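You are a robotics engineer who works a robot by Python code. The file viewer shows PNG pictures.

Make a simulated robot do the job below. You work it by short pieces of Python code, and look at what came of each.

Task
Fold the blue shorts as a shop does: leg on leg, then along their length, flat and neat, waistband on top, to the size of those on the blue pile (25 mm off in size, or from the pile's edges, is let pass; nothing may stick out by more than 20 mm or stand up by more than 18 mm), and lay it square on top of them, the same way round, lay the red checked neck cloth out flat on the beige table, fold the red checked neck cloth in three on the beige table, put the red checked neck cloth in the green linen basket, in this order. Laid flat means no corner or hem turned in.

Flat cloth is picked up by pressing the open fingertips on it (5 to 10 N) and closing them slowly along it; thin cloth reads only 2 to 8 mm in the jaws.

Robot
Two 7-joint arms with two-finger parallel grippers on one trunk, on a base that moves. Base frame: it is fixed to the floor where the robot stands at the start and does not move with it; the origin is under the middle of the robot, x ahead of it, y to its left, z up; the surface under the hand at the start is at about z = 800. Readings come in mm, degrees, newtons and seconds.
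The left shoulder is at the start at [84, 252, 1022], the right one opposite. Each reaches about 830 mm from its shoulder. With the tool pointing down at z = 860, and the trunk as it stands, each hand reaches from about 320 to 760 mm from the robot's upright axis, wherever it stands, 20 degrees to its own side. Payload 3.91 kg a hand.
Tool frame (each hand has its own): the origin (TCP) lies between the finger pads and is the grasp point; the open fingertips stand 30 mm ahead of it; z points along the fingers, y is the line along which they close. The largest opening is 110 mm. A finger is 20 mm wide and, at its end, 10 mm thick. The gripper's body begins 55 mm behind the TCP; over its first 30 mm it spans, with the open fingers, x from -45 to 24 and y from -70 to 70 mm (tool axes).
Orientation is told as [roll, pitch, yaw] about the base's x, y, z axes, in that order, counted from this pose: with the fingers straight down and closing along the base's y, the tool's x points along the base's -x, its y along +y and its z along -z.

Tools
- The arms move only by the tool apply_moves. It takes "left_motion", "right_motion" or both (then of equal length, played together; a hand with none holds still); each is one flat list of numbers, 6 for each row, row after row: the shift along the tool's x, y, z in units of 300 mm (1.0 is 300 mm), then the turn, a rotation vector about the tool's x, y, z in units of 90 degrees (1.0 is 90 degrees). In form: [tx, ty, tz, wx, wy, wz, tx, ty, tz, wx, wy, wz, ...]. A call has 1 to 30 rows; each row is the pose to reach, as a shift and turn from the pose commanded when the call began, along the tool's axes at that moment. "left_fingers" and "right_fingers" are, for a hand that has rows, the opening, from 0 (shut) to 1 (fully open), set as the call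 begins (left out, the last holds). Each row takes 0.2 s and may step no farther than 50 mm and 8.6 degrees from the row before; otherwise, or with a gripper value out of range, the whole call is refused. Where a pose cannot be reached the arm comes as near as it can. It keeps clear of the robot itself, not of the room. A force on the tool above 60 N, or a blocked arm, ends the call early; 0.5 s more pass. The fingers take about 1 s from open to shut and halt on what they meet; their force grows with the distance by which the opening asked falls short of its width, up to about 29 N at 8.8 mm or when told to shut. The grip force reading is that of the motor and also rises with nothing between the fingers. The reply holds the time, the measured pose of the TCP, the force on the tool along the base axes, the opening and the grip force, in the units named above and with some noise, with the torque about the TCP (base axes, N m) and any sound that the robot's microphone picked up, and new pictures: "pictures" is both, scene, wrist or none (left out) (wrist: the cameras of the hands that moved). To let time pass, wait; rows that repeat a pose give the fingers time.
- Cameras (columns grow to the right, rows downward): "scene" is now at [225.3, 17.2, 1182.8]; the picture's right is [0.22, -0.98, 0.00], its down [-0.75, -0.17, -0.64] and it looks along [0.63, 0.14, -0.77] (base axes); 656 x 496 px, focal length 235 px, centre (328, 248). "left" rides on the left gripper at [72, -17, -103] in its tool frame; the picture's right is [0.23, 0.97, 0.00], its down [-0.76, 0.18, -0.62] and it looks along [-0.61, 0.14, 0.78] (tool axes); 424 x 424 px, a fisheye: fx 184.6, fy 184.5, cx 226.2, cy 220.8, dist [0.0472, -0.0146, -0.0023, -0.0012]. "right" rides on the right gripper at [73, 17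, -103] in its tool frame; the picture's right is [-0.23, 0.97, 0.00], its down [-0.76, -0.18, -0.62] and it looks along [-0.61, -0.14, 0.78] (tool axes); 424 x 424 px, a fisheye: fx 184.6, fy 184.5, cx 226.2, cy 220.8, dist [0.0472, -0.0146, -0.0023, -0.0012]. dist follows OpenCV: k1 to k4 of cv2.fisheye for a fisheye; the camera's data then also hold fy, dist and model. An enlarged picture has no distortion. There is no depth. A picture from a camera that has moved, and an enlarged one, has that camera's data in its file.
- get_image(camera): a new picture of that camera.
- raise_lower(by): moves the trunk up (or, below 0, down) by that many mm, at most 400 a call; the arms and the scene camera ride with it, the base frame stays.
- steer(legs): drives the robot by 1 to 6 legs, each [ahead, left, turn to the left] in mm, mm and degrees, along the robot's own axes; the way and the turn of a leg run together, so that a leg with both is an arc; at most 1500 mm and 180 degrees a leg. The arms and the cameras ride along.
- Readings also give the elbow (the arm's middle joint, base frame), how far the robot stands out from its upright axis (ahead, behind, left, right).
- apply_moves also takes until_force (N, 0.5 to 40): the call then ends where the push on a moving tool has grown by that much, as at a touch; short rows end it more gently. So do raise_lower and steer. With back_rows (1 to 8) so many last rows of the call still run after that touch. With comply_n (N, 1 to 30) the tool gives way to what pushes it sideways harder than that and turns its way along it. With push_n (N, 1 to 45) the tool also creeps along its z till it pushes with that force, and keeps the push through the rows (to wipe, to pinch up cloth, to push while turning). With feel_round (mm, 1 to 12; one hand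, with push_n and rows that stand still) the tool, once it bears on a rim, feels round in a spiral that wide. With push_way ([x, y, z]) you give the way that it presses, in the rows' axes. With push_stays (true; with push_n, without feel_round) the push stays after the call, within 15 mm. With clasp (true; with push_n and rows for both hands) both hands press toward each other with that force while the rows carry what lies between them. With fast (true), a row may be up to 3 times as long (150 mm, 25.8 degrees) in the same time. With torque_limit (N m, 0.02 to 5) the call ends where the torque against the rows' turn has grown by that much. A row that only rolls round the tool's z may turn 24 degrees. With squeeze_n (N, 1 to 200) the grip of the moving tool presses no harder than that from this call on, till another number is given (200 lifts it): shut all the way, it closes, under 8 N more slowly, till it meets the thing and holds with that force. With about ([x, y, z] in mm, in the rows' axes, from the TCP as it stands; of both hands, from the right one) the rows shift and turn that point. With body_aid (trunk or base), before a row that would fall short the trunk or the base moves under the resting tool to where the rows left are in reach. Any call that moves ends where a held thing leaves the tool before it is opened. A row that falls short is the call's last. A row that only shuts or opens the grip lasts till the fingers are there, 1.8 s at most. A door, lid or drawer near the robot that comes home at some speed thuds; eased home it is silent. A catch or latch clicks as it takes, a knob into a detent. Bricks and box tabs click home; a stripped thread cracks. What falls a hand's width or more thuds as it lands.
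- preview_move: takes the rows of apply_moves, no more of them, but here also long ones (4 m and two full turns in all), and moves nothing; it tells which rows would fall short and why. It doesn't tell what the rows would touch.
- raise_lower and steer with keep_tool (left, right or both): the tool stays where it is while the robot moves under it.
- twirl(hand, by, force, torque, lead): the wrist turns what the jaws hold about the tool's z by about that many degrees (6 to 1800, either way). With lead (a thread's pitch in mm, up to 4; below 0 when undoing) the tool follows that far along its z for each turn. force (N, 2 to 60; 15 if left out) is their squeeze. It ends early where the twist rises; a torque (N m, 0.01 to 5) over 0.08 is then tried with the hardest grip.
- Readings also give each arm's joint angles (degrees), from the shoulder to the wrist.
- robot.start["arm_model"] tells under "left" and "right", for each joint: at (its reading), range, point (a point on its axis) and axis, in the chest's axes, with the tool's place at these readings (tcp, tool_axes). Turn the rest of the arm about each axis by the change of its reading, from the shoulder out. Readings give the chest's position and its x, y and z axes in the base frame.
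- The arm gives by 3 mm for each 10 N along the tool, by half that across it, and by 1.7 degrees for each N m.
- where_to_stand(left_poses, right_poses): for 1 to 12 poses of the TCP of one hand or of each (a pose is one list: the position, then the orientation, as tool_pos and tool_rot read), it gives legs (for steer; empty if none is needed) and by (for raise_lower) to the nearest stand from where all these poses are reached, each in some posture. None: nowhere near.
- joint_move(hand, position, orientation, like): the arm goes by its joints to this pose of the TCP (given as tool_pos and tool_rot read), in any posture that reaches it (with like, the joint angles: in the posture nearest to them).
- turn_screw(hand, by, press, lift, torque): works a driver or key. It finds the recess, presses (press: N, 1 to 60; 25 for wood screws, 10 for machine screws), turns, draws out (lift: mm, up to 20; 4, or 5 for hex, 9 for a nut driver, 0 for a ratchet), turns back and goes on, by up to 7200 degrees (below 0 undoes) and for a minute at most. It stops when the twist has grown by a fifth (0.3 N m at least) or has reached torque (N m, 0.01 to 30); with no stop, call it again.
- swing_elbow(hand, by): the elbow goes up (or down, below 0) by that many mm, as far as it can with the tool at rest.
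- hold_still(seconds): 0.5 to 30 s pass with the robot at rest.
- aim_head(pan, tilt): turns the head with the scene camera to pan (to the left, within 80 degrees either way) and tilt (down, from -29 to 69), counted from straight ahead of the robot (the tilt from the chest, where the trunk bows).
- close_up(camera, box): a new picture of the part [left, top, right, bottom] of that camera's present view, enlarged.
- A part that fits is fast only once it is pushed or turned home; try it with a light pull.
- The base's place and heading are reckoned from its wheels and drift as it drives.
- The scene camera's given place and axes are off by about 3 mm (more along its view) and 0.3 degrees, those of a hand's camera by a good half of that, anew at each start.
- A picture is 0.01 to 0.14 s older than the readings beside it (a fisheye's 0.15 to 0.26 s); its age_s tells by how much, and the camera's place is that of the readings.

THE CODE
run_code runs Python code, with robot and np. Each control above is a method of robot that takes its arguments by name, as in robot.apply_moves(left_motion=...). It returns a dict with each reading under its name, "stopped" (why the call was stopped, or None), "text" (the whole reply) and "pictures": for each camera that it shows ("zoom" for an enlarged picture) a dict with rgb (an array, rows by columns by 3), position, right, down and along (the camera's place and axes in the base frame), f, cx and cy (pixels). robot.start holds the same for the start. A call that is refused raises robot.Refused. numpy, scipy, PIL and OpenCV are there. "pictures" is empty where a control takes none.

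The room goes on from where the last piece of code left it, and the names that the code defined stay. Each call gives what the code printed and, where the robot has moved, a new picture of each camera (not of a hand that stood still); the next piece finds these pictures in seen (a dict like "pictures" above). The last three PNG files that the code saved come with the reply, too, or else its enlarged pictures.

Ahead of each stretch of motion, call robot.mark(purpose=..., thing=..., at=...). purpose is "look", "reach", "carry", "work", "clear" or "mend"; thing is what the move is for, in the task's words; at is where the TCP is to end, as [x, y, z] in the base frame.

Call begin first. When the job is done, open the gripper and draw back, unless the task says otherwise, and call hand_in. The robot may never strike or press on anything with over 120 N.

Request:
begin()

```text
The code runs in /workdir/runs/start0.
time: 0.0
left_tool_pos: [414.9, 458.1, 1128.2]
left_tool_rot: [0.1, -0.4, 0.2]
left_wrist_force: [0.0, 0.0, 0.0]
left_ft_torque: [0.0, 0.0, 0.0]
left_finger_gap: 109.9
left_gripper_force: 0.2
left_joint angles: [34.7, 133.8, 12.1, 91.7, 134.5, -97.3, 9.9]
left_elbow: [113.2, 488.1, 1257.1]
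right_tool_pos: [433.9, 43.7, 1099.6]
right_tool_rot: [0.3, 0.0, -0.5]
right_wrist_force: [0.0, 0.0, 0.0]
right_ft_torque: [0.0, 0.0, 0.0]
right_finger_gap: 109.9
right_gripper_force: 0.1
right_joint angles: [152.9, 3.3, -77.7, 79.6, -63.4, 106.9, -96.0]
right_elbow: [374.1, -242.1, 1186.0]
trunk travel left (down, up): [-282.0, 233.0]
robot x, y, heading: [-0.2, 1.6, -0.1]
stands out: [480.0, 320.0, 560.0, 310.0]
chest position: [67.2, 0.1, 1033.0]
chest axes: [[0.8235, 0.0, -0.5674], [0.0, 1.0, 0.0], [0.5674, 0.0, 0.8235]]
head pan, tilt: [12.8, 49.9]
at 0 s; pictures: scene, right, left
```

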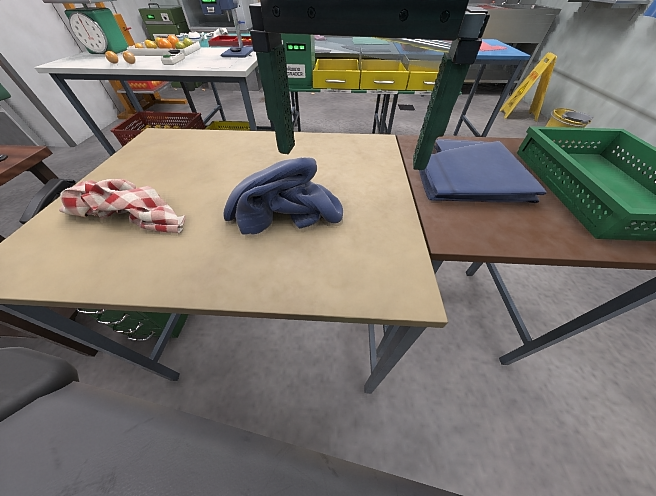

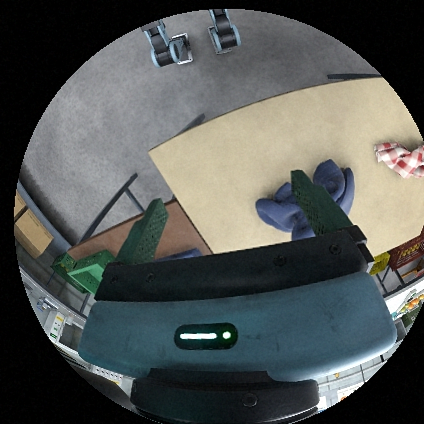

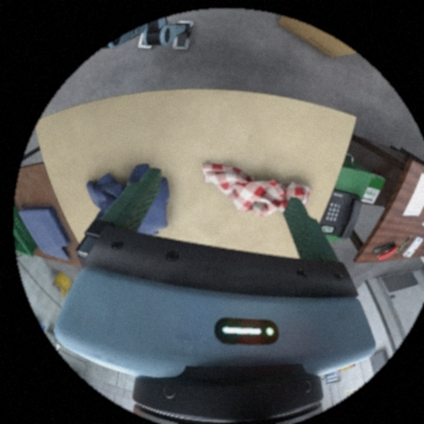

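```python
import numpy as np, cv2
from PIL import Image
s=robot.start
print(s.keys())
for k,v in s['pictures'].items():
    print(k,{a:(b if a!='rgb' else b.shape) for a,b in v.items()})
print(s['arm_model'])
r=robot.close_up(camera='scene',box=[200,130,370,258]); Image.fromarray(r['pictures']['zoom']['rgb']).save('a.png')
print({a:(b if a!='rgb' else b.shape) for a,b in r['pictures']['zoom'].items()})
r=robot.close_up(camera='scene',box=[400,110,570,238]); Image.fromarray(r['pictures']['zoom']['rgb']).save('b.png')
r=robot.close_up(camera='scene',box=[40,140,210,268]); Image.fromarray(r['pictures']['zoom']['rgb']).save('c.png')
print(r['text'])
```

```text
dict_keys(['stopped', 'text', 'time', 'left_tool_pos', 'left_tool_rot', 'left_wrist_force', 'left_ft_torque', 'left_finger_gap', 'left_gripper_force', 'left_joint angles', 'left_elbow', 'right_tool_pos', 'right_tool_rot', 'right_wrist_force', 'right_ft_torque', 'right_finger_gap', 'right_gripper_force', 'right_joint angles', 'right_elbow', 'trunk travel left (down, up)', 'robot x, y, heading', 'stands out', 'chest position', 'chest axes', 'head pan, tilt', 'pictures', 'arm_model'])
scene {'position': array([ 225.3,   17.2, 1182.8]), 'right': array([ 0.2219, -0.9751,  0.    ]), 'down': array([-0.746 , -0.1698, -0.644 ]), 'along': array([ 0.6279,  0.1429, -0.765 ]), 'f': 234.6, 'cx': 328.0, 'cy': 248.0, 'age_s': 0.027, 'rgb': (496, 656, 3)}
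right {'position': array([ 361.8,   60. , 1203.2]), 'right': array([0.2361, 0.9717, 0.0047]), 'down': array([ 0.7599, -0.1876,  0.6224]), 'along': array([ 0.6057, -0.1434, -0.7827]), 'f': 184.6, 'cx': 226.2, 'cy': 220.8, 'fy': 184.5, 'dist': array([ 0.0472, -0.0146, -0.0023, -0.0012]), 'model': 'fisheye', 'age_s': 0.213, 'rgb': (424, 424, 3)}
left {'position': array([ 340.9,  440.9, 1230.6]), 'right': array([-0.2313,  0.9729, -0.    ]), 'down': array([0.7565, 0.18  , 0.6287]), 'along': array([ 0.6117,  0.1454, -0.7776]), 'f': 184.6, 'cx': 226.2, 'cy': 220.8, 'fy': 184.5, 'dist': array([ 0.0472, -0.0146, -0.0023, -0.0012]), 'model': 'fisheye', 'age_s': 0.256, 'rgb': (424, 424, 3)}
{'left': {'at': [34.66, 133.82, 12.14, 91.7, 134.5, -97.25, 9.92], 'range': [[-66.0, 170.0], [-23.0, 147.0], [-147.0, 147.0], [2.0, 144.0], [-164.0, 164.0], [-115.0, 115.0], [-172.0, 172.0]], 'point': [[20.0, 182.0, 0.0], [20.0, 252.0, 0.0], [-19.3, 324.0, 56.9], [-89.5, 487.8, 210.0], [-29.0, 492.9, 292.9], [123.4, 458.0, 431.5], [154.9, 458.0, 386.4]], 'axis': [[0.0, -1.0, 0.0], [0.8226, 0.0, 0.5686], [0.3937, -0.7216, -0.5695], [0.5741, 0.6769, -0.4607], [-0.7293, 0.167, -0.6635], [-0.137, -0.9858, -0.0975], [-0.5729, -0.0015, 0.8196]], 'slides': [False, False, False, False, False, False, False], 'tcp': [232.2, 458.2, 275.8], 'tool_axes': [[-0.8196, -0.0042, -0.5729], [-0.0043, 1.0, -0.0012], [0.5729, 0.0015, -0.8196]]}, 'right': {'at': [152.93, 3.29, -77.73, 79.59, -63.35, 106.94, -95.96], 'range': [[-66.0, 170.0], [-23.0, 147.0], [-147.0, 147.0], [2.0, 144.0], [-164.0, 164.0], [-115.0, 115.0], [-172.0, 172.0]], 'point': [[20.0, -182.0, 0.0], [20.0, -252.0, 0.0], [65.4, -257.7, 88.8], [166.3, -241.8, 300.3], [172.8, -155.5, 355.7], [156.3, 42.8, 419.4], [187.5, 43.0, 374.1]], 'axis': [[0.0,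 -1.0, 0.0], [0.8905, 0.0, -0.455], [0.4543, -0.0574, 0.889], [-0.8757, -0.2122, 0.4338], [-0.0789, 0.9491, 0.3049], [-0.8185, 0.1129, -0.5633], [0.5673, 0.0047, -0.8235]], 'slides': [False, False, False, False, False, False, False], 'tcp': [264.1, 43.6, 262.9], 'tool_axes': [[-0.8235, 0.0091, -0.5673], [0.0048, 0.9999, 0.009], [0.5673, 0.0047, -0.8235]]}}
{'position': array([ 225.3,   17.2, 1182.8]), 'right': array([ 0.2219, -0.9751,  0.    ]), 'down': array([-0.746 , -0.1698, -0.644 ]), 'along': array([ 0.6279,  0.1429, -0.765 ]), 'f': 905.4, 'cx': 493.9, 'cy': 456.4, 'age_s': 0.027, 'rgb': (496, 656, 3)}
3.86 times; it has an f, cx and cy of its own
at 0 s; pictures: a.png, b.png, c.png
```

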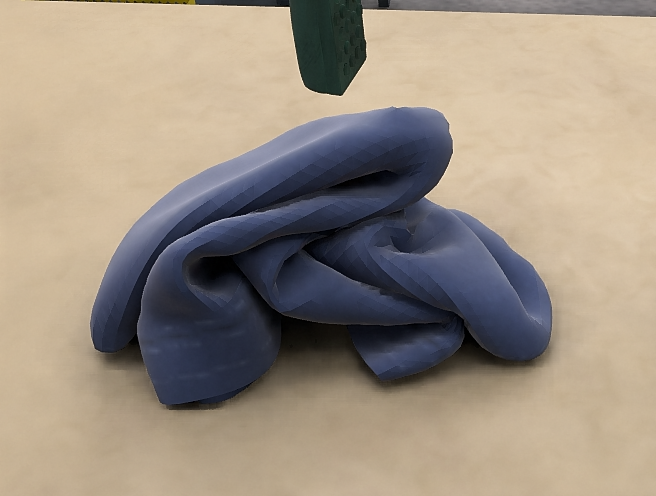

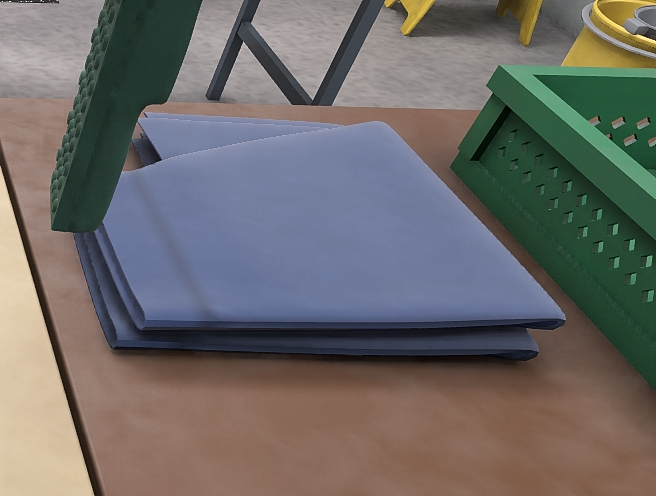

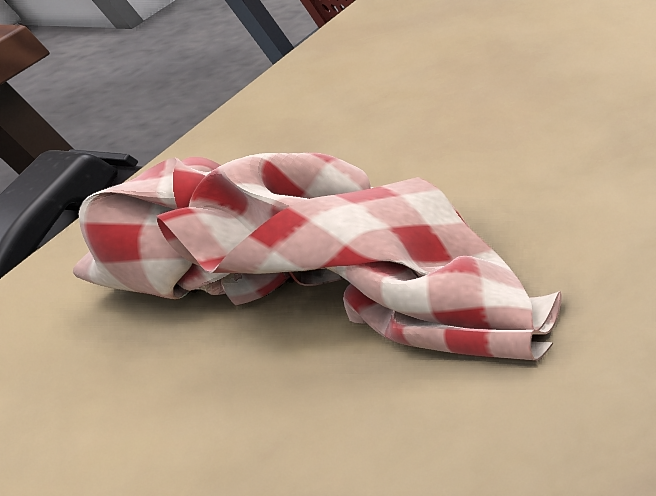

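```python
from scipy.spatial.transform import Rotation as Rot
def ray(p,u,v):
    if p.get('model')=='fisheye':
        x=(u-p['cx'])/p['f']; y=(v-p['cy'])/p['fy']
        td=np.hypot(x,y); k=p['dist']; t=td
        for _ in range(20):
            f=t*(1+k[0]*t**2+k[1]*t**4+k[2]*t**6+k[3]*t**8)-td
            df=1+3*k[0]*t**2+5*k[1]*t**4+7*k[2]*t**6+9*k[3]*t**8
            t-=f/df
        s_=np.sin(t)/max(td,1e-9)
        d=p['right']*x*s_+p['down']*y*s_+p['along']*np.cos(t)
    else:
        d=p['right']*(u-p['cx'])/p['f']+p['down']*(v-p['cy'])/p['f']+p['along']
    return d/np.linalg.norm(d)
def onz(p,u,v,z):
    d=ray(p,u,v); o=np.array(p['position']); return o+d*(z-o[2])/d[2]
def proj(p,P):
    P=np.asarray(P,float); D=P-np.array(p['position'])
    x=D@p['right']; y=D@p['down']; z=D@p['along']
    if p.get('model')=='fisheye':
        r=np.hypot(x,y); t=np.arctan2(r,z); k=p['dist']
        td=t*(1+k[0]*t**2+k[1]*t**4+k[2]*t**6+k[3]*t**8)
        s_=td/np.maximum(r,1e-9)
        return np.stack([p['cx']+p['f']*x*s_,p['cy']+p['fy']*y*s_],-1)
    z=np.where(z<1,np.nan,z)
    return np.stack([p['cx']+p['f']*x/z,p['cy']+p['f']*y/z],-1)
def tri(obs):
    A=np.zeros((3,3));b=np.zeros(3)
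    for p,u,v in obs:
        d=ray(p,u,v);M=np.eye(3)-np.outer(d,d);A+=M;b+=M@np.array(p['position'])
    P=np.linalg.solve(A,b)
    return P,[float(np.linalg.norm(np.cross(P-np.array(p['position']),ray(p,u,v)))) for p,u,v in obs]
def ortho(p,x0,x1,y0,y1,z,sc=2,name=None,grid=50):
    # up = +x, left = +y
    H=int((x1-x0)*sc);W=int((y1-y0)*sc)
    X=x1-(np.arange(H)+.5)/sc;Y=y1-(np.arange(W)+.5)/sc
    P=np.stack([np.repeat(X[:,None],W,1),np.repeat(Y[None,:],H,0),np.full((H,W),z)],-1)
    uv=np.nan_to_num(proj(p,P),nan=-100).astype(np.float32)
    im=cv2.remap(p['rgb'],uv[...,0]-0.5*0,uv[...,1]-0.5*0,cv2.INTER_CUBIC)
    im=np.ascontiguousarray(im)
    if grid:
        ov=im.copy()
        for x in range(int(np.ceil(x0/grid))*grid,int(x1)+1,grid):
            r=int((x1-x)*sc);cv2.line(ov,(0,r),(W,r),(255,255,0),1)
        for y in range(int(np.ceil(y0/grid))*grid,int(y1)+1,grid):
            c=int((y1-y)*sc);cv2.line(ov,(c,0),(c,H),(255,255,0),1)
        im=cv2.addWeighted(ov,.3,im,.7,0)
        for x in range(int(np.ceil(x0/grid))*grid,int(x1)+1,grid):
            r=int((x1-x)*sc);cv2.putText(im,str(x),(2,r-2),0,.4,(0,0,0),1)
        for y in range(int(np.ceil(y0/grid))*grid,int(y1)+1,grid):
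            c=int((y1-y)*sc);cv2.putText(im,str(y),(c+2,12),0,.4,(0,0,0),1)
    if name: Image.fromarray(im).save(name)
    return im
P0=s['pictures']
sc0=P0['scene']
for uv in [(446,322),(395,135),(0,299),(146,128)]: print(uv,onz(sc0,*uv,800))
print(tri([(sc0,446,322),(P0['right'],149,151),(P0['left'],37,124)]))
print(tri([(sc0,446,322),(P0['right'],149,151)]))
print(tri([(sc0,146,128),(P0['left'],357,263)]))
ortho(sc0,250,1100,-700,900,800,0.8,'a.png',100)
ortho(P0['left'],250,1100,-700,900,800,0.8,'b.png',100)
ortho(P0['right'],250,1100,-700,900,800,0.8,'c.png',100)
```

```text
(446, 322) [ 424.66028492 -141.40208365  800.        ]
(395, 135) [1109.57004501  -28.0770058   800.        ]
(0, 299) [291.06642218 638.68875364 800.        ]
(146, 128) [961.16252837 883.90656442 800.        ]
(array([ 439.30252053, -149.88809593,  780.15523611]), [3.845248371250146, 4.933250752286045, 8.612535038290567])
(array([ 434.74437856, -148.86639843,  779.99071487]), [0.7809599082561243, 0.7809599082561517])
(array([ 383.35119305,  344.96045037, 1156.65295722]), [126.77142738070923, 126.77142738070947])
at 0 s; pictures: a.png, b.png, c.png
```

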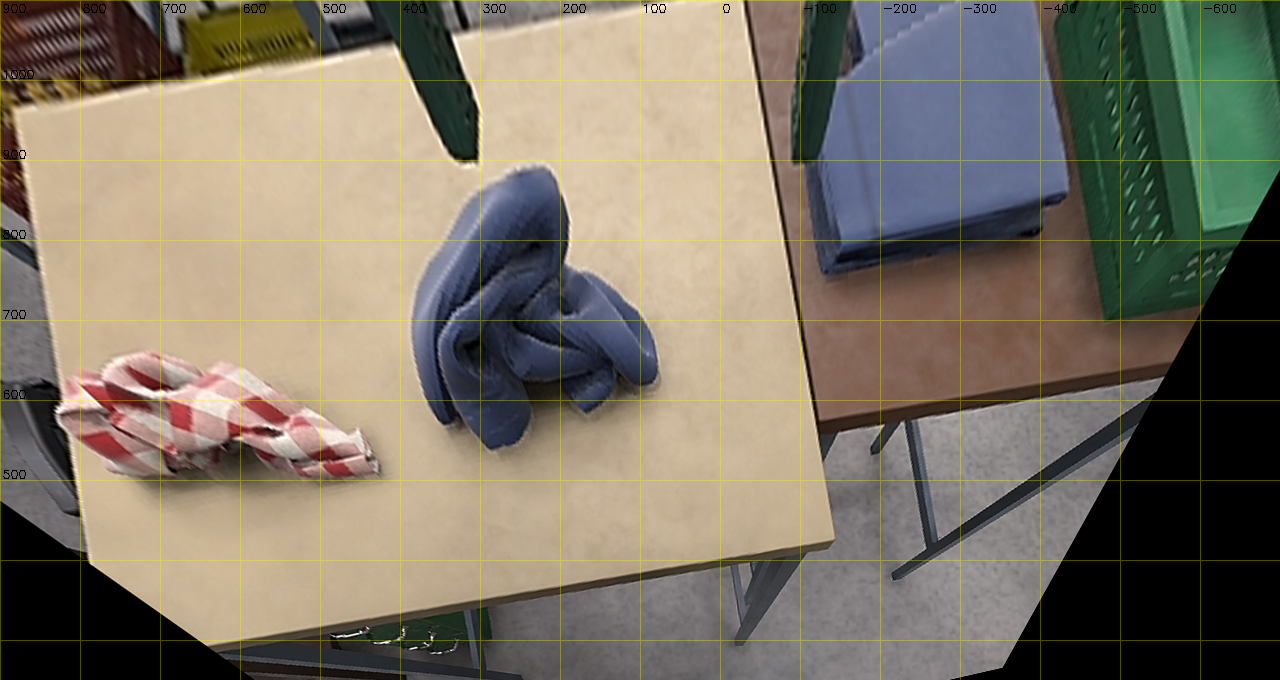

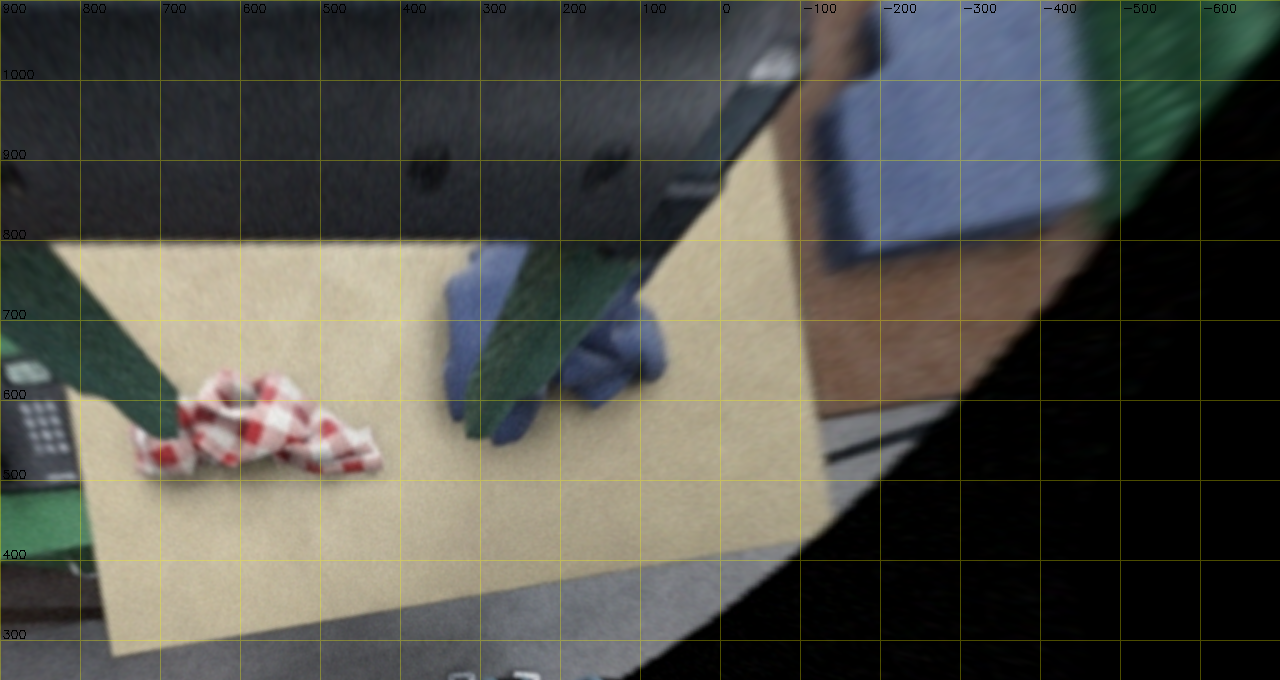

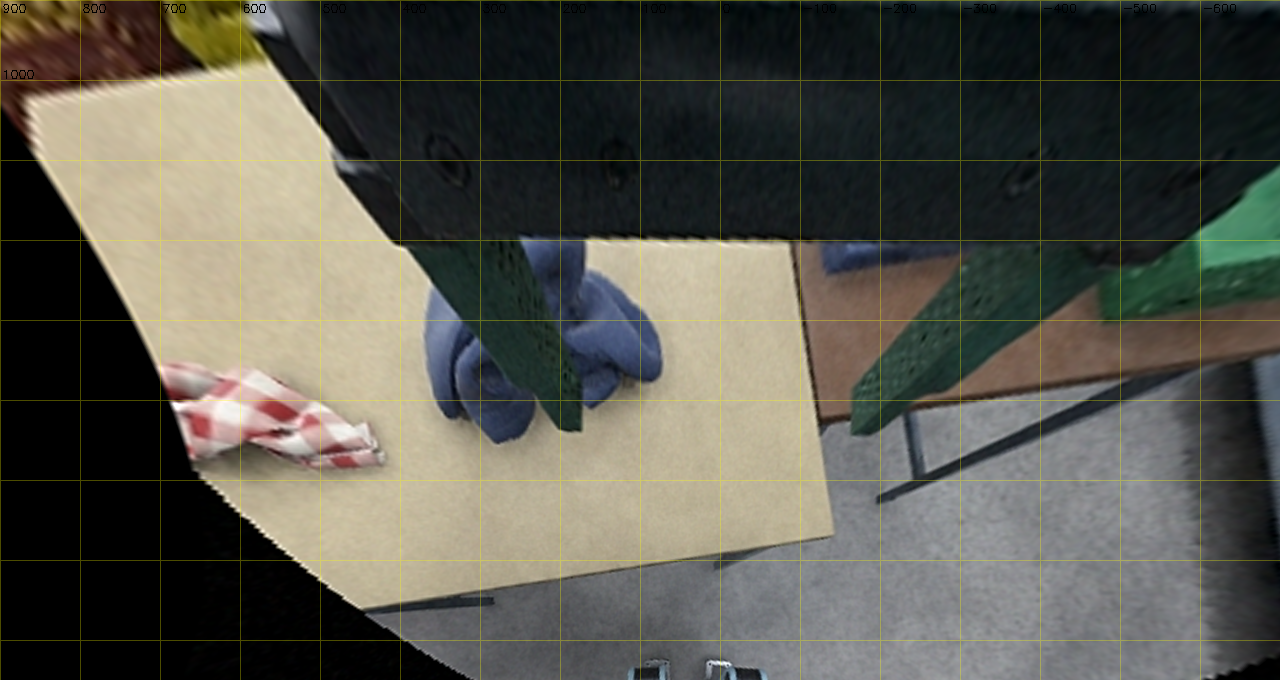

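```python
def zoom(cam,box,name=None):
    r=robot.close_up(camera=cam,box=[int(b) for b in box]); p=r['pictures']['zoom']
    if name: Image.fromarray(p['rgb']).save(name)
    return p
zp=zoom('scene',[415,120,555,226],'a.png')
zl=zoom('left',[5,185,95,275],'b.png')
zs=zoom('left',[75,140,195,260],'c.png')
print({a:b for a,b in zl.items() if a!='rgb'},zl['rgb'].shape)
```

```text
{'position': array([ 340.9,  440.9, 1230.6]), 'right': array([-0.2313,  0.9729, -0.    ]), 'down': array([0.7565, 0.18  , 0.6287]), 'along': array([ 0.6117,  0.1454, -0.7776]), 'f': 98.8, 'cx': 211.8, 'cy': 211.8, 'age_s': 0.256} (424, 424, 3)
at 0 s; pictures: a.png, b.png, c.png
```

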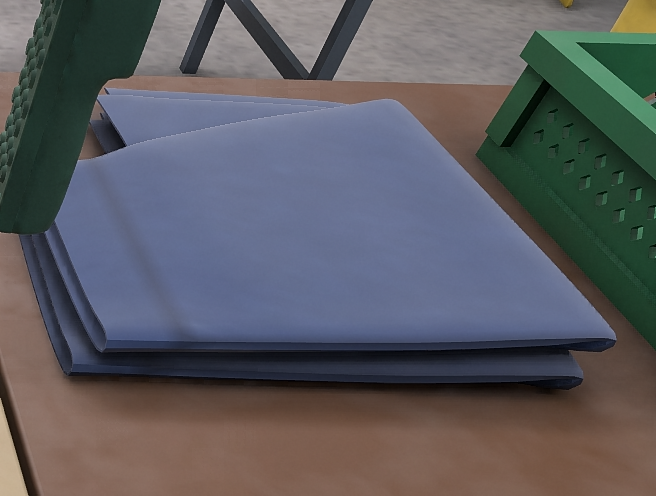

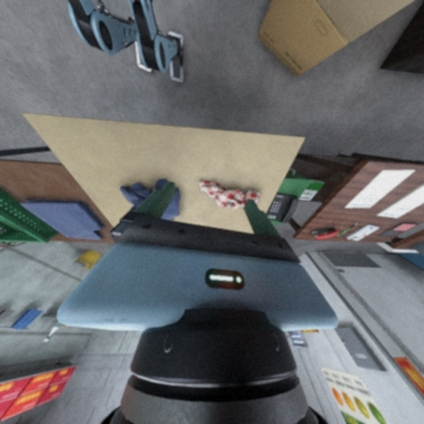

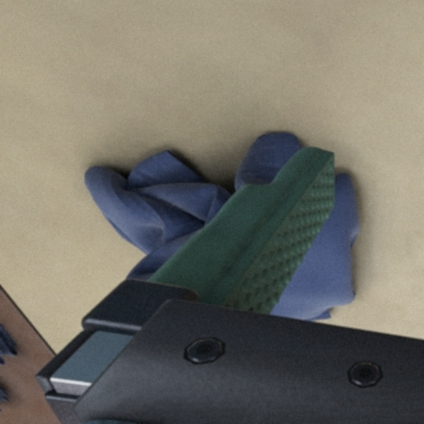

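```python
import time
R0=np.diag([-1.,1,-1])
def RM(rpy): return Rot.from_euler('xyz',rpy,degrees=True).as_matrix()@R0
def RPY(R): return Rot.from_matrix(R@R0.T).as_euler('xyz',degrees=True)
S=dict(s)
def upd(r):
    global S
    for k,v in r.items():
        if k!='pictures': S[k]=v
    return r
def pose(h): return np.array(S[h+'_tool_pos'],float),RM(S[h+'_tool_rot'])
def torow(h,p,R,base=None):
    p0,Rr=base if base is not None else pose(h)
    return list(Rr.T@(np.array(p)-p0)/300)+list(Rot.from_matrix(Rr.T@R).as_rotvec(degrees=True)/90)
def prev(h,poses):
    rows=[]
    for p,R in poses: rows+=torow(h,p,R)
    return robot.preview_move(**{h+'_motion':[float(x) for x in rows]})
for x in [700,760,820,880]:
    print(x,prev('right',[([x,-200,830],RM([0,0,0]))])['text'])
    print(x,prev('right',[([x,-200,830],RM([0,-40,0]))])['text'])
print(robot.where_to_stand(left_poses=[[880,-200,860,0,0,0]],right_poses=[[750,-200,860,0,0,0]]))
```

```text
700 every row is in reach
700 every row is in reach
760 right hand would fall short: row 1 (row 1: the arm is stretched; short by 58.0 mm and 0.0 degrees; no clear posture reaches the last pose from here; it does with the base 100.0 mm ahead and 0.0 to the left; it does with the tool turned by [0.0, -30.0, 0.0] degrees about the base axes; with body_aid the robot looks for a place from which the rows are in reach)
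760 every row is in reach
820 right hand would fall short: row 1 (row 1: the arm is stretched; short by 148.0 mm and 0.0 degrees; no clear posture reaches the last pose from here; it does with the base 200.0 mm ahead and 0.0 to the left; with body_aid the robot looks for a place from which the rows are in reach)
820 every row is in reach
880 right hand would fall short: row 1 (row 1: the arm is stretched; short by 233.0 mm and 0.0 degrees; no clear posture reaches the last pose from here; it does with the base 200.0 mm ahead and 0.0 to the left; with body_aid the robot looks for a place from which the rows are in reach)
880 right hand would fall short: row 1 (row 1: the arm is stretched; short by 60.0 mm and 4.0 degrees; the last pose is in reach with the trunk moved by -200.0 mm; with body_aid the robot looks for a place from which the rows are in reach)
{'stopped': None, 'text': 'legs: [[450.0, -450.0, 0.0], [0.0, 0.0, 15.0]]\nby: 100.0', 'legs': [[450.0, -450.0, 0.0], [0.0, 0.0, 15.0]], 'by': 100.0, 'pictures': {}}
at 0 s; pictures: scene
```

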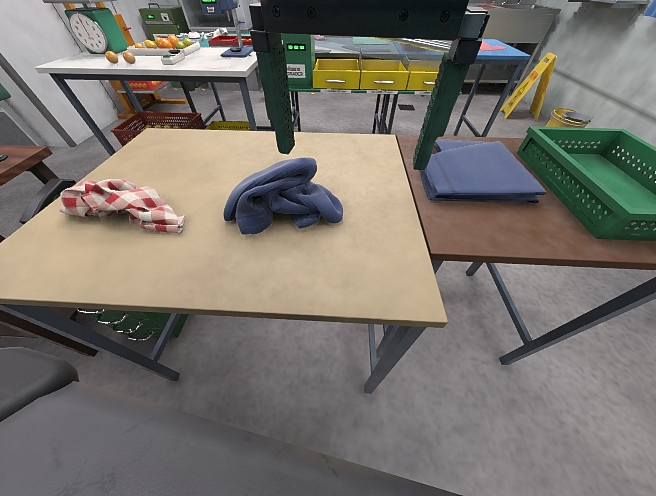

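```python
im=np.hstack([cv2.resize(P0['right']['rgb'][0:130,110:290],None,fx=4,fy=4,interpolation=cv2.INTER_CUBIC),cv2.resize(P0['left']['rgb'][0:130,70:250],None,fx=4,fy=4,interpolation=cv2.INTER_CUBIC)])
Image.fromarray(im).save('a.png')
for uv in [(190,62),(162,66),(225,52),(185,35)]: print(uv,onz(P0['right'],*uv,0),onz(P0['right'],*uv,300))
for uv in [(190,48),(150,47),(185,22)]: print(uv,onz(P0['left'],*uv,0),onz(P0['left'],*uv,300))
for uv in [(368,392),(176,378),(505,362)]: print(uv,onz(sc0,*uv,0))
```

```text
(190, 62) [105.69692624 -86.76369211   0.        ] [169.55241338 -50.17035133 300.        ]
(162, 66) [  68.68111031 -252.45515154    0.        ] [ 141.76593985 -174.54911309  300.        ]
(225, 52) [100.8666024  122.15185226   0.        ] [165.92645885 106.65521357 300.        ]
(185, 35) [-78.82298674 -68.82437704   0.        ] [ 31.03979253 -36.70393729 300.        ]
(190, 48) [ 95.77526312 165.35080059   0.        ] [155.53263438 232.52515442 300.        ]
(150, 47) [104.36647589 -87.42536129   0.        ] [162.02945105  41.37165512 300.        ]
(185, 22) [-82.04613591  94.01136101   0.        ] [ 21.06116197 178.57709456 300.        ]
(368, 392) [ 437.16305083 -112.85720397    0.        ]
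(176, 378) [299.8866564  734.75430779   0.        ]
(505, 362) [ 700.21437053 -723.79196223    0.        ]
at 0 s; pictures: a.png
```

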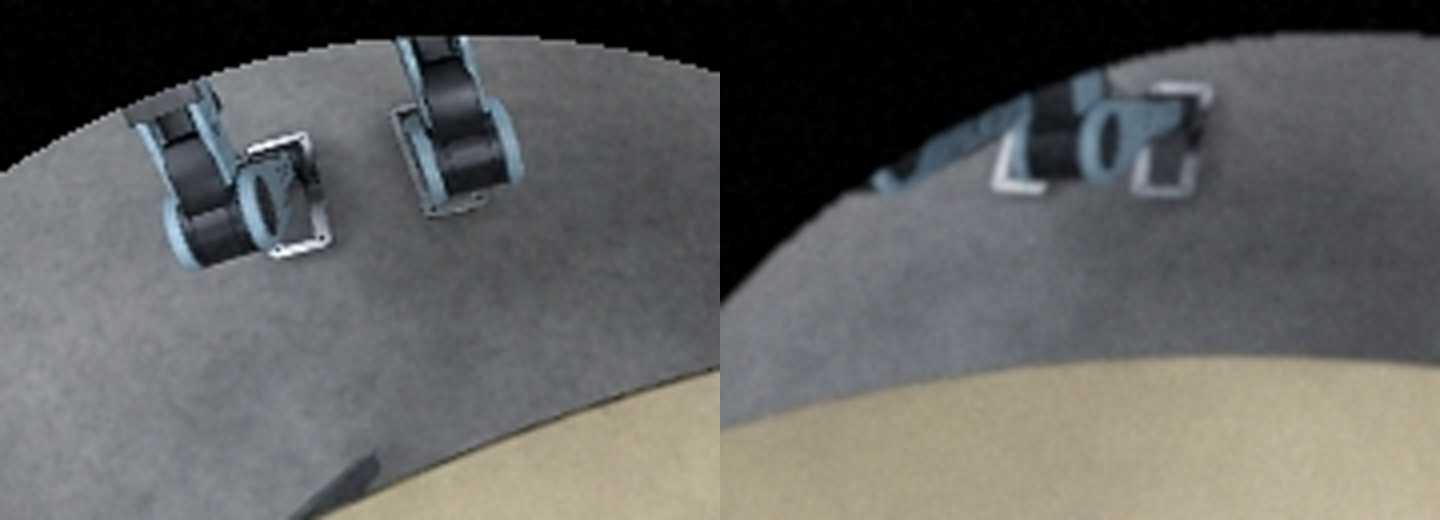

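```python
robot.mark(purpose='reach',thing='blue shorts',at=[590,190,1100])
r=upd(robot.steer(legs=[[165,100,9.3]]))
print(r['text'])
```

```text
time: 2.6
left_tool_pos: [487.5, 635.2, 1127.6]
left_tool_rot: [0.1, -0.4, 10.1]
left_wrist_force: [0.3, -0.1, 0.0]
left_ft_torque: [0.02, 0.04, 0.01]
left_finger_gap: 109.9
left_gripper_force: 0.0
left_joint angles: [34.6, 133.8, 12.1, 91.8, 134.4, -97.1, 10.0]
left_elbow: [184.0, 612.9, 1256.8]
right_tool_pos: [576.8, 229.9, 1098.8]
right_tool_rot: [0.2, 0.1, 9.3]
right_wrist_force: [0.3, 0.2, -0.4]
right_ft_torque: [-0.03, 0.04, -0.01]
right_finger_gap: 109.9
right_gripper_force: 0.1
right_joint angles: [148.9, 2.3, -72.5, 79.7, -67.6, 110.8, -94.0]
right_elbow: [575.0, -54.8, 1167.9]
trunk travel left (down, up): [-283.0, 232.0]
robot x, y, heading: [155.7, 114.8, 9.9]
stands out: [480.0, 320.0, 560.0, 320.0]
chest position: [223.0, 124.4, 1033.7]
chest axes: [[0.8116, 0.1401, -0.5672], [-0.1703, 0.9854, -0.0003], [0.5588, 0.0968, 0.8236]]
head pan, tilt: [12.8, 49.9]
at 3 s; pictures: scene, right, left
```

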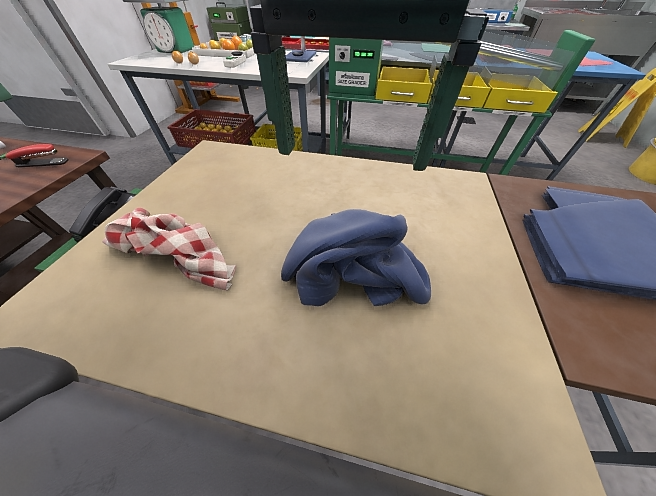

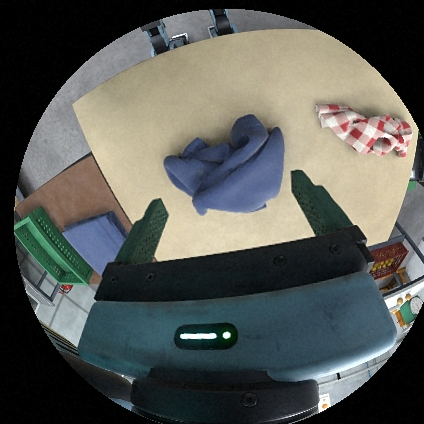

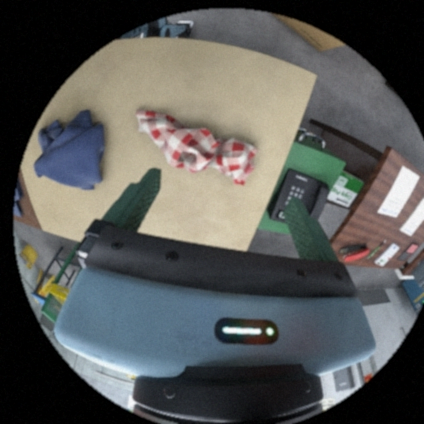

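```python
P1=dict(seen)
z1=zoom('scene',[270,190,440,320],'a.png')
z2=zoom('right',[155,95,295,235])
z3=zoom('left',[25,100,125,200])
Image.fromarray(cv2.resize(np.hstack([z2['rgb'][::-1,::-1],z3['rgb'][::-1,::-1]]),None,fx=1.6,fy=1.6,interpolation=cv2.INTER_CUBIC)).save('b.png')
z4=zoom('scene',[500,175,656,305],'c.png')
```

```text
at 3 s; pictures: a.png, b.png, c.png
```

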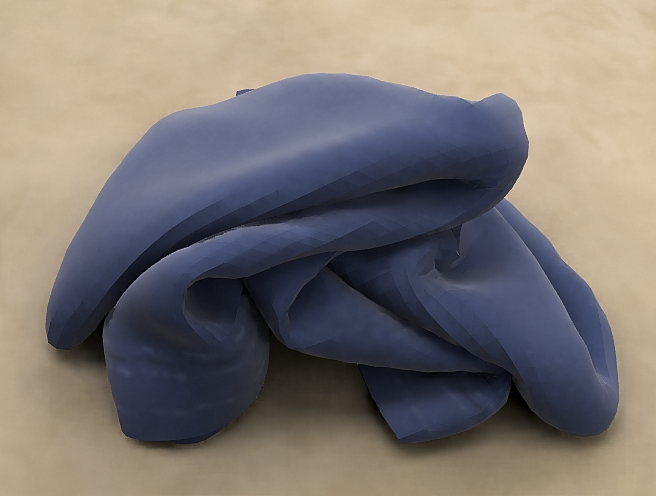

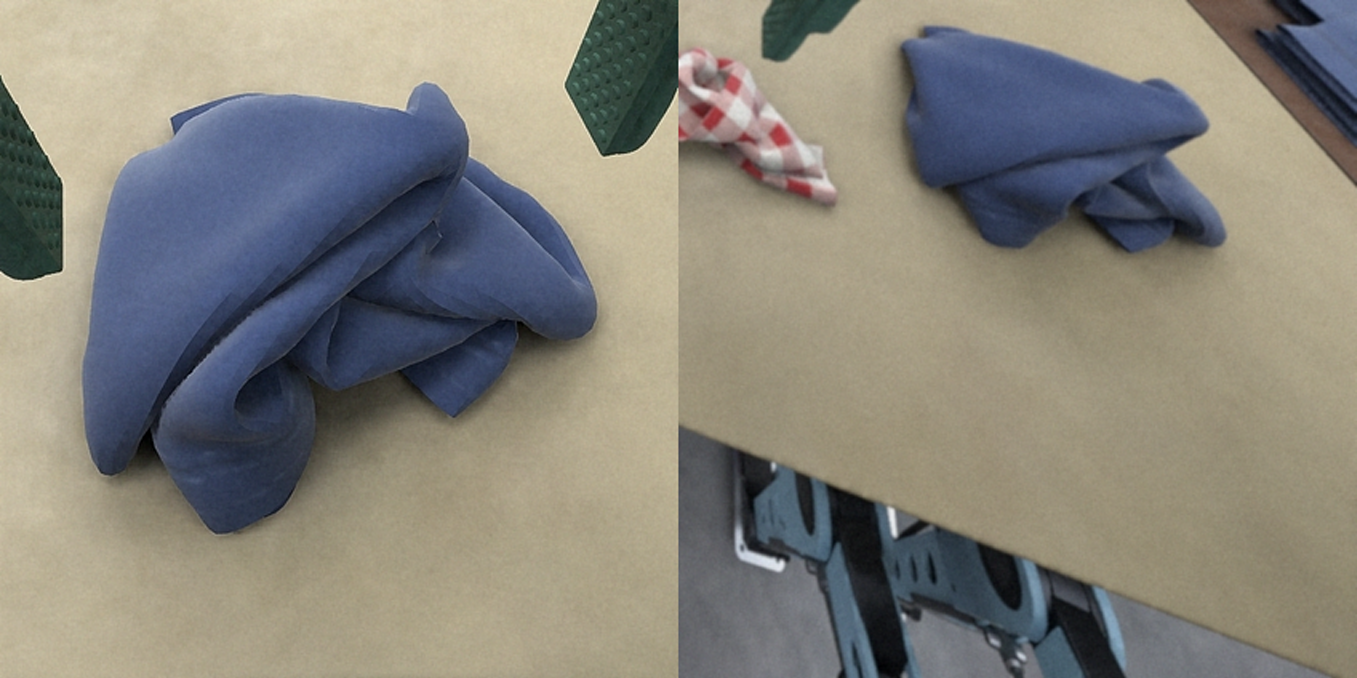

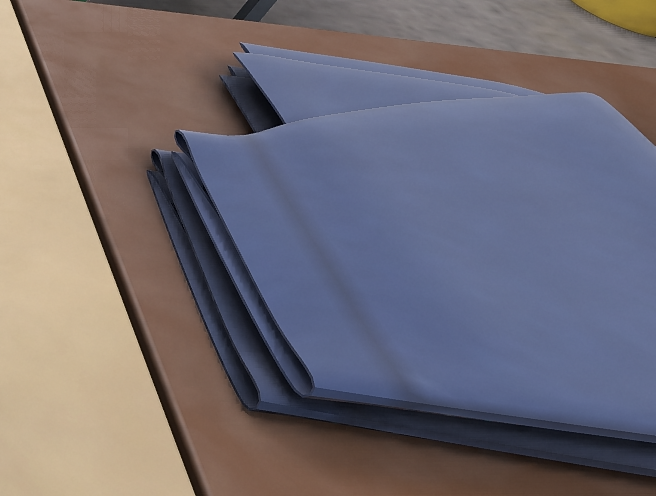

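```python
def gam(im,g=0.6): return (255*(im/255.)**g).astype(np.uint8)
a=zoom('scene',[515,180,595,240]);b=zoom('scene',[520,232,600,292])
Image.fromarray(gam(np.hstack([a['rgb'],b['rgb']]))).save('a.png')
a=zoom('scene',[280,250,360,310]);b=zoom('scene',[350,250,430,310])
Image.fromarray(gam(np.hstack([a['rgb'],b['rgb']]))).save('b.png')
a=zoom('right',[225,105,285,165]);b=zoom('right',[170,125,230,185])
Image.fromarray(gam(cv2.resize(np.hstack([a['rgb'][::-1,::-1],b['rgb'][::-1,::-1]]),None,fx=1.6,fy=1.6,interpolation=cv2.INTER_CUBIC))).save('c.png')
```

```text
at 3 s; pictures: a.png, b.png, c.png
```

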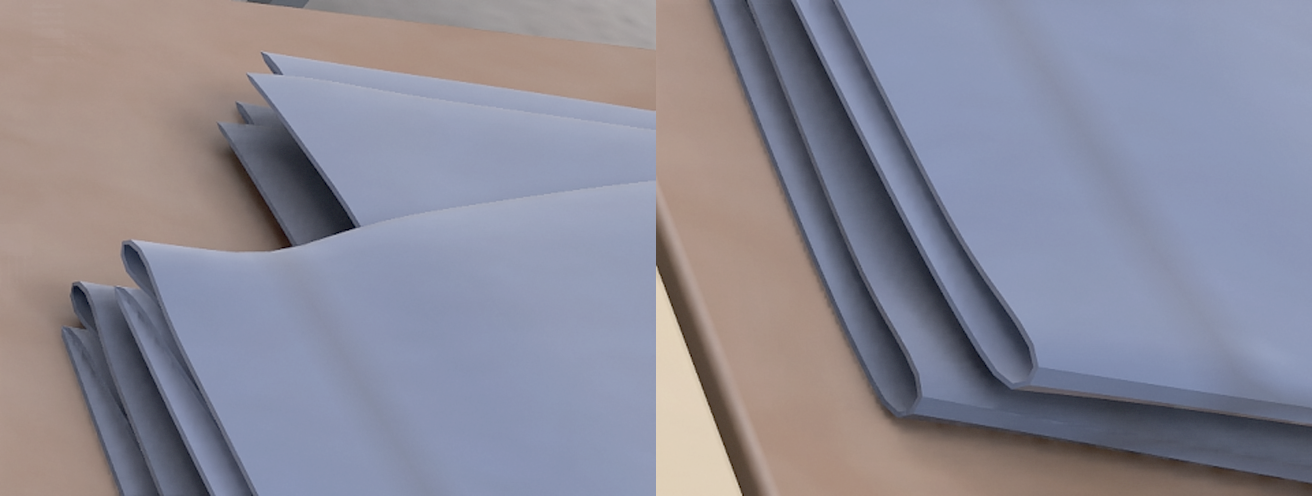

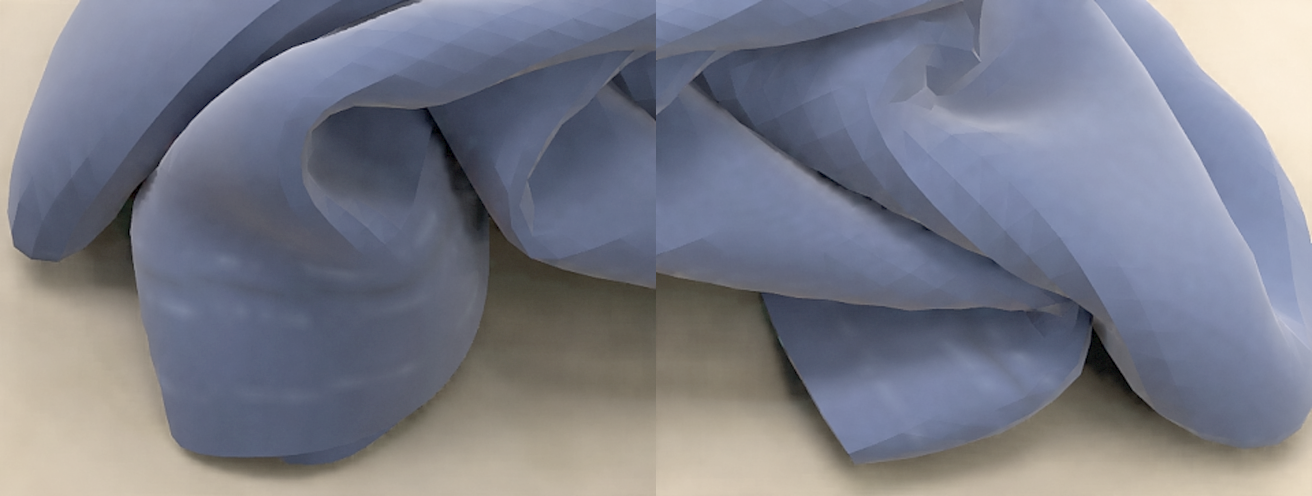

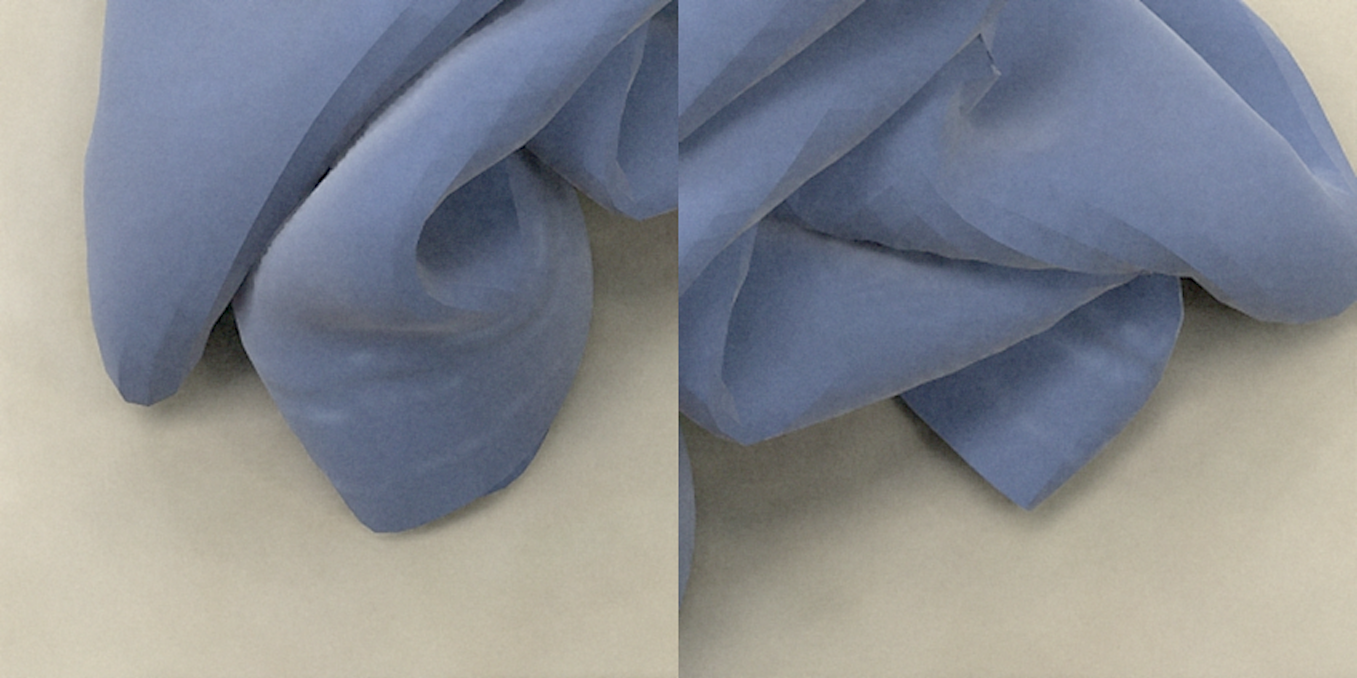

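```python
def fl(p,u,v,k=1.6,off=0): # coordinates in a flipped, enlarged hand picture -> picture coordinates
    return (p,423-((u-off)+.5)/k+.5,423-(v+.5)/k+.5)
pts={'L tip':[(z1,127,437),fl(z2,218,533),fl(z3,995,245,off=678)],
'R tip':[(z1,401,443),fl(z2,455,416),fl(z3,1131,252,off=678)],
'far corner':[(z1,236,92),fl(z2,171,119),fl(z3,924,27,off=678)],
'left end':[(z1,58,348),fl(z2,108,475),fl(z3,930,186,off=678)],
'crease':[(z1,458,232),fl(z2,438,222)],
'Lroll':[(z1,184,298),fl(z2,234,405)],
'Rside':[(z1,511,375),fl(z2,516,321)],
'mid':[(z1,335,255),fl(z2,345,297)],
}
for k,o in pts.items(): print(k,*[np.round(x,1) for x in tri(o)])
ortho(z2,480,850,50,420,800,2.4,'a.png')
ortho(P1['scene'],300,1150,-450,900,800,0.9,'b.png',100)
```

```text
L tip [541.3 283.8 802.2] [6.8 4.8 3.1]
R tip [585.6 165.7 802.5] [5.2 2.7 3.4]
far corner [774.7 323.7 805.9] [4.4 2.9 1.6]
left end [569.4 336.9 804.2] [6.  3.8 2.9]
crease [669.6 169.2 853.1] [1. 1.]
Lroll [589.3 275.7 845.5] [2. 2.]
Rside [631.7 126.5 806.9] [0.3 0.3]
mid [634.3 219.9 851.6] [0.2 0.2]
at 3 s; pictures: a.png, b.png
```

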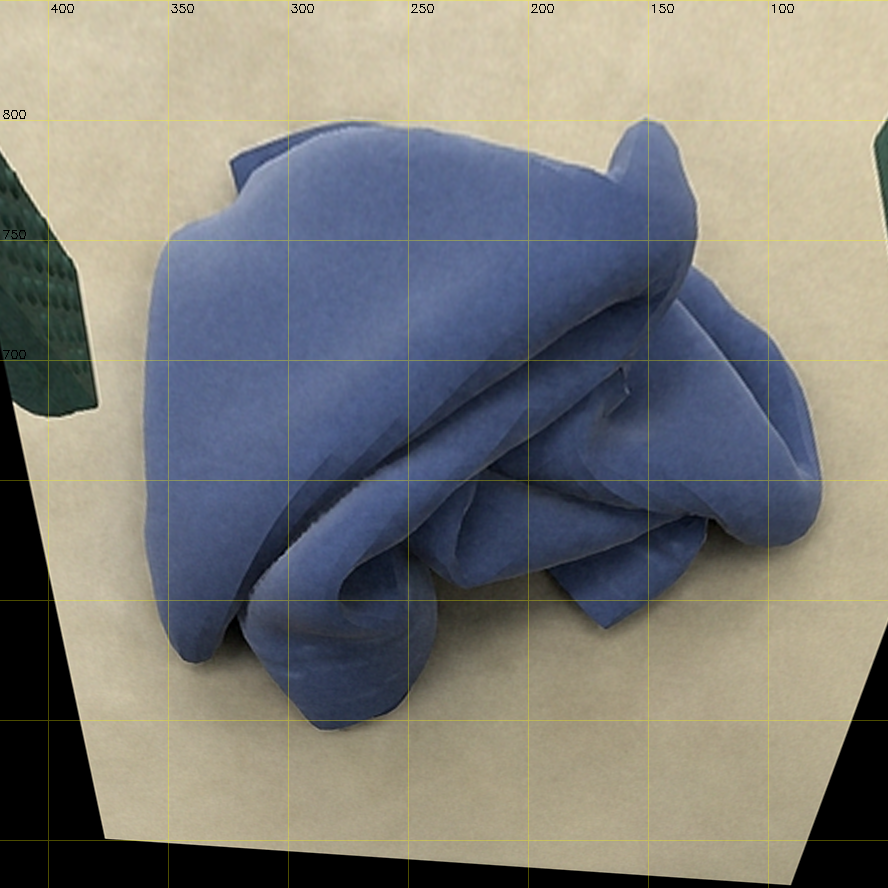

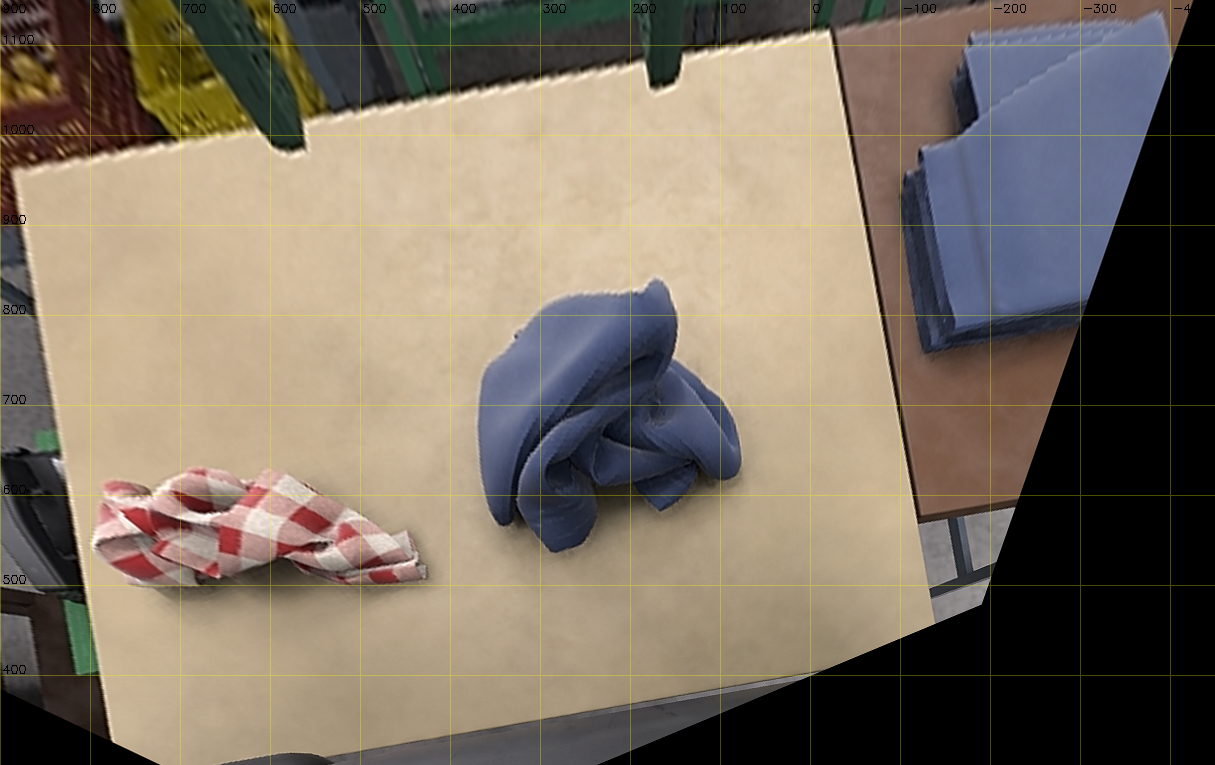

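```python
class Fr:
    def __init__(s,o,th):
        s.o=np.array([o[0],o[1],0.]); s.th=th; s.R=Rot.from_euler('z',th,degrees=True).as_matrix()
    def b(s,p): return s.o+np.asarray(p,float)@s.R.T
    def t(s,p): return (np.asarray(p,float)-s.o)@s.R
    def cam(s,p):
        q=dict(p); q['position']=s.t(p['position'])
        for k in('right','down','along'): q[k]=np.array(p[k])@s.R
        return q
T=Fr((425,-141),9.6)
np.set_printoptions(precision=1,suppress=True)
a0=T.cam(zp); a1=T.cam(z4)
print('hem far top',tri([(a0,104,88),(a1,240,43)]))
print('hem far 2',tri([(a0,98,97),(a1,234,53)]))
print('near left top',tri([(a0,106,342),(a1,314,388)]))
print('near left bottom',tri([(a0,66,374),(a1,248,410)]))
print('far right',tri([(a0,396,100),(a1,592,94)]))
for n,uv in {'nl':(106,342),'nr':(615,340),'fr':(396,100),'hem':(104,88),'hem2':(98,97)}.items(): print(n,onz(a0,*uv,835),onz(a0,*uv,825))
for n,uv in {'nl':(314,388),'wf':(178,131),'fr':(592,94),'hem':(240,43),'hem2':(234,53)}.items(): print(n,onz(a1,*uv,835),onz(a1,*uv,825))
ortho(a0,250,720,-400,20,835,1.8,'a.png')
ortho(T.cam(P1['scene']),-50,750,-250,950,800,1.0,'b.png',100)
```

```text
hem far top (array([ 653.2, -138.9,  808.7]), [0.018574897267904622, 0.018574897268094186])
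hem far 2 (array([ 641.8, -132.3,  807.2]), [0.03506581237696608, 0.035065812376886586])
near left top (array([333.1, -60.3, 818.6]), [0.6433793629050866, 0.6433793629051556])
near left bottom (array([330.4, -44.8, 797.8]), [0.07987128597388142, 0.07987128597402252])
far right (array([ 634.9, -337.2,  813.6]), [0.21589989201895032, 0.21589989201913107])
nl [309.5 -48.5 835. ] [323.3 -55.3 825. ]
nr [ 326.  -311.4  835. ] [ 340.3 -325.8  825. ]
fr [ 588.7 -307.1  835. ] [ 610.5 -321.4  825. ]
hem [ 595.3 -115.8  835. ] [ 617.3 -124.6  825. ]
hem2 [ 581.8 -108.6  835. ] [ 603.4 -117.2  825. ]
nl [318.9 -44.4 835. ] [328.  -54.6 825. ]
wf [502.5 -40.  835. ] [516.8 -50.2 825. ]
fr [ 598.  -299.3  835. ] [ 615.1 -316.9  825. ]
hem [ 607.5 -107.1  835. ] [ 624.8 -119.1  825. ]
hem2 [594.6 -99.4 835. ] [ 611.6 -111.2  825. ]
at 3 s; pictures: a.png, b.png
```

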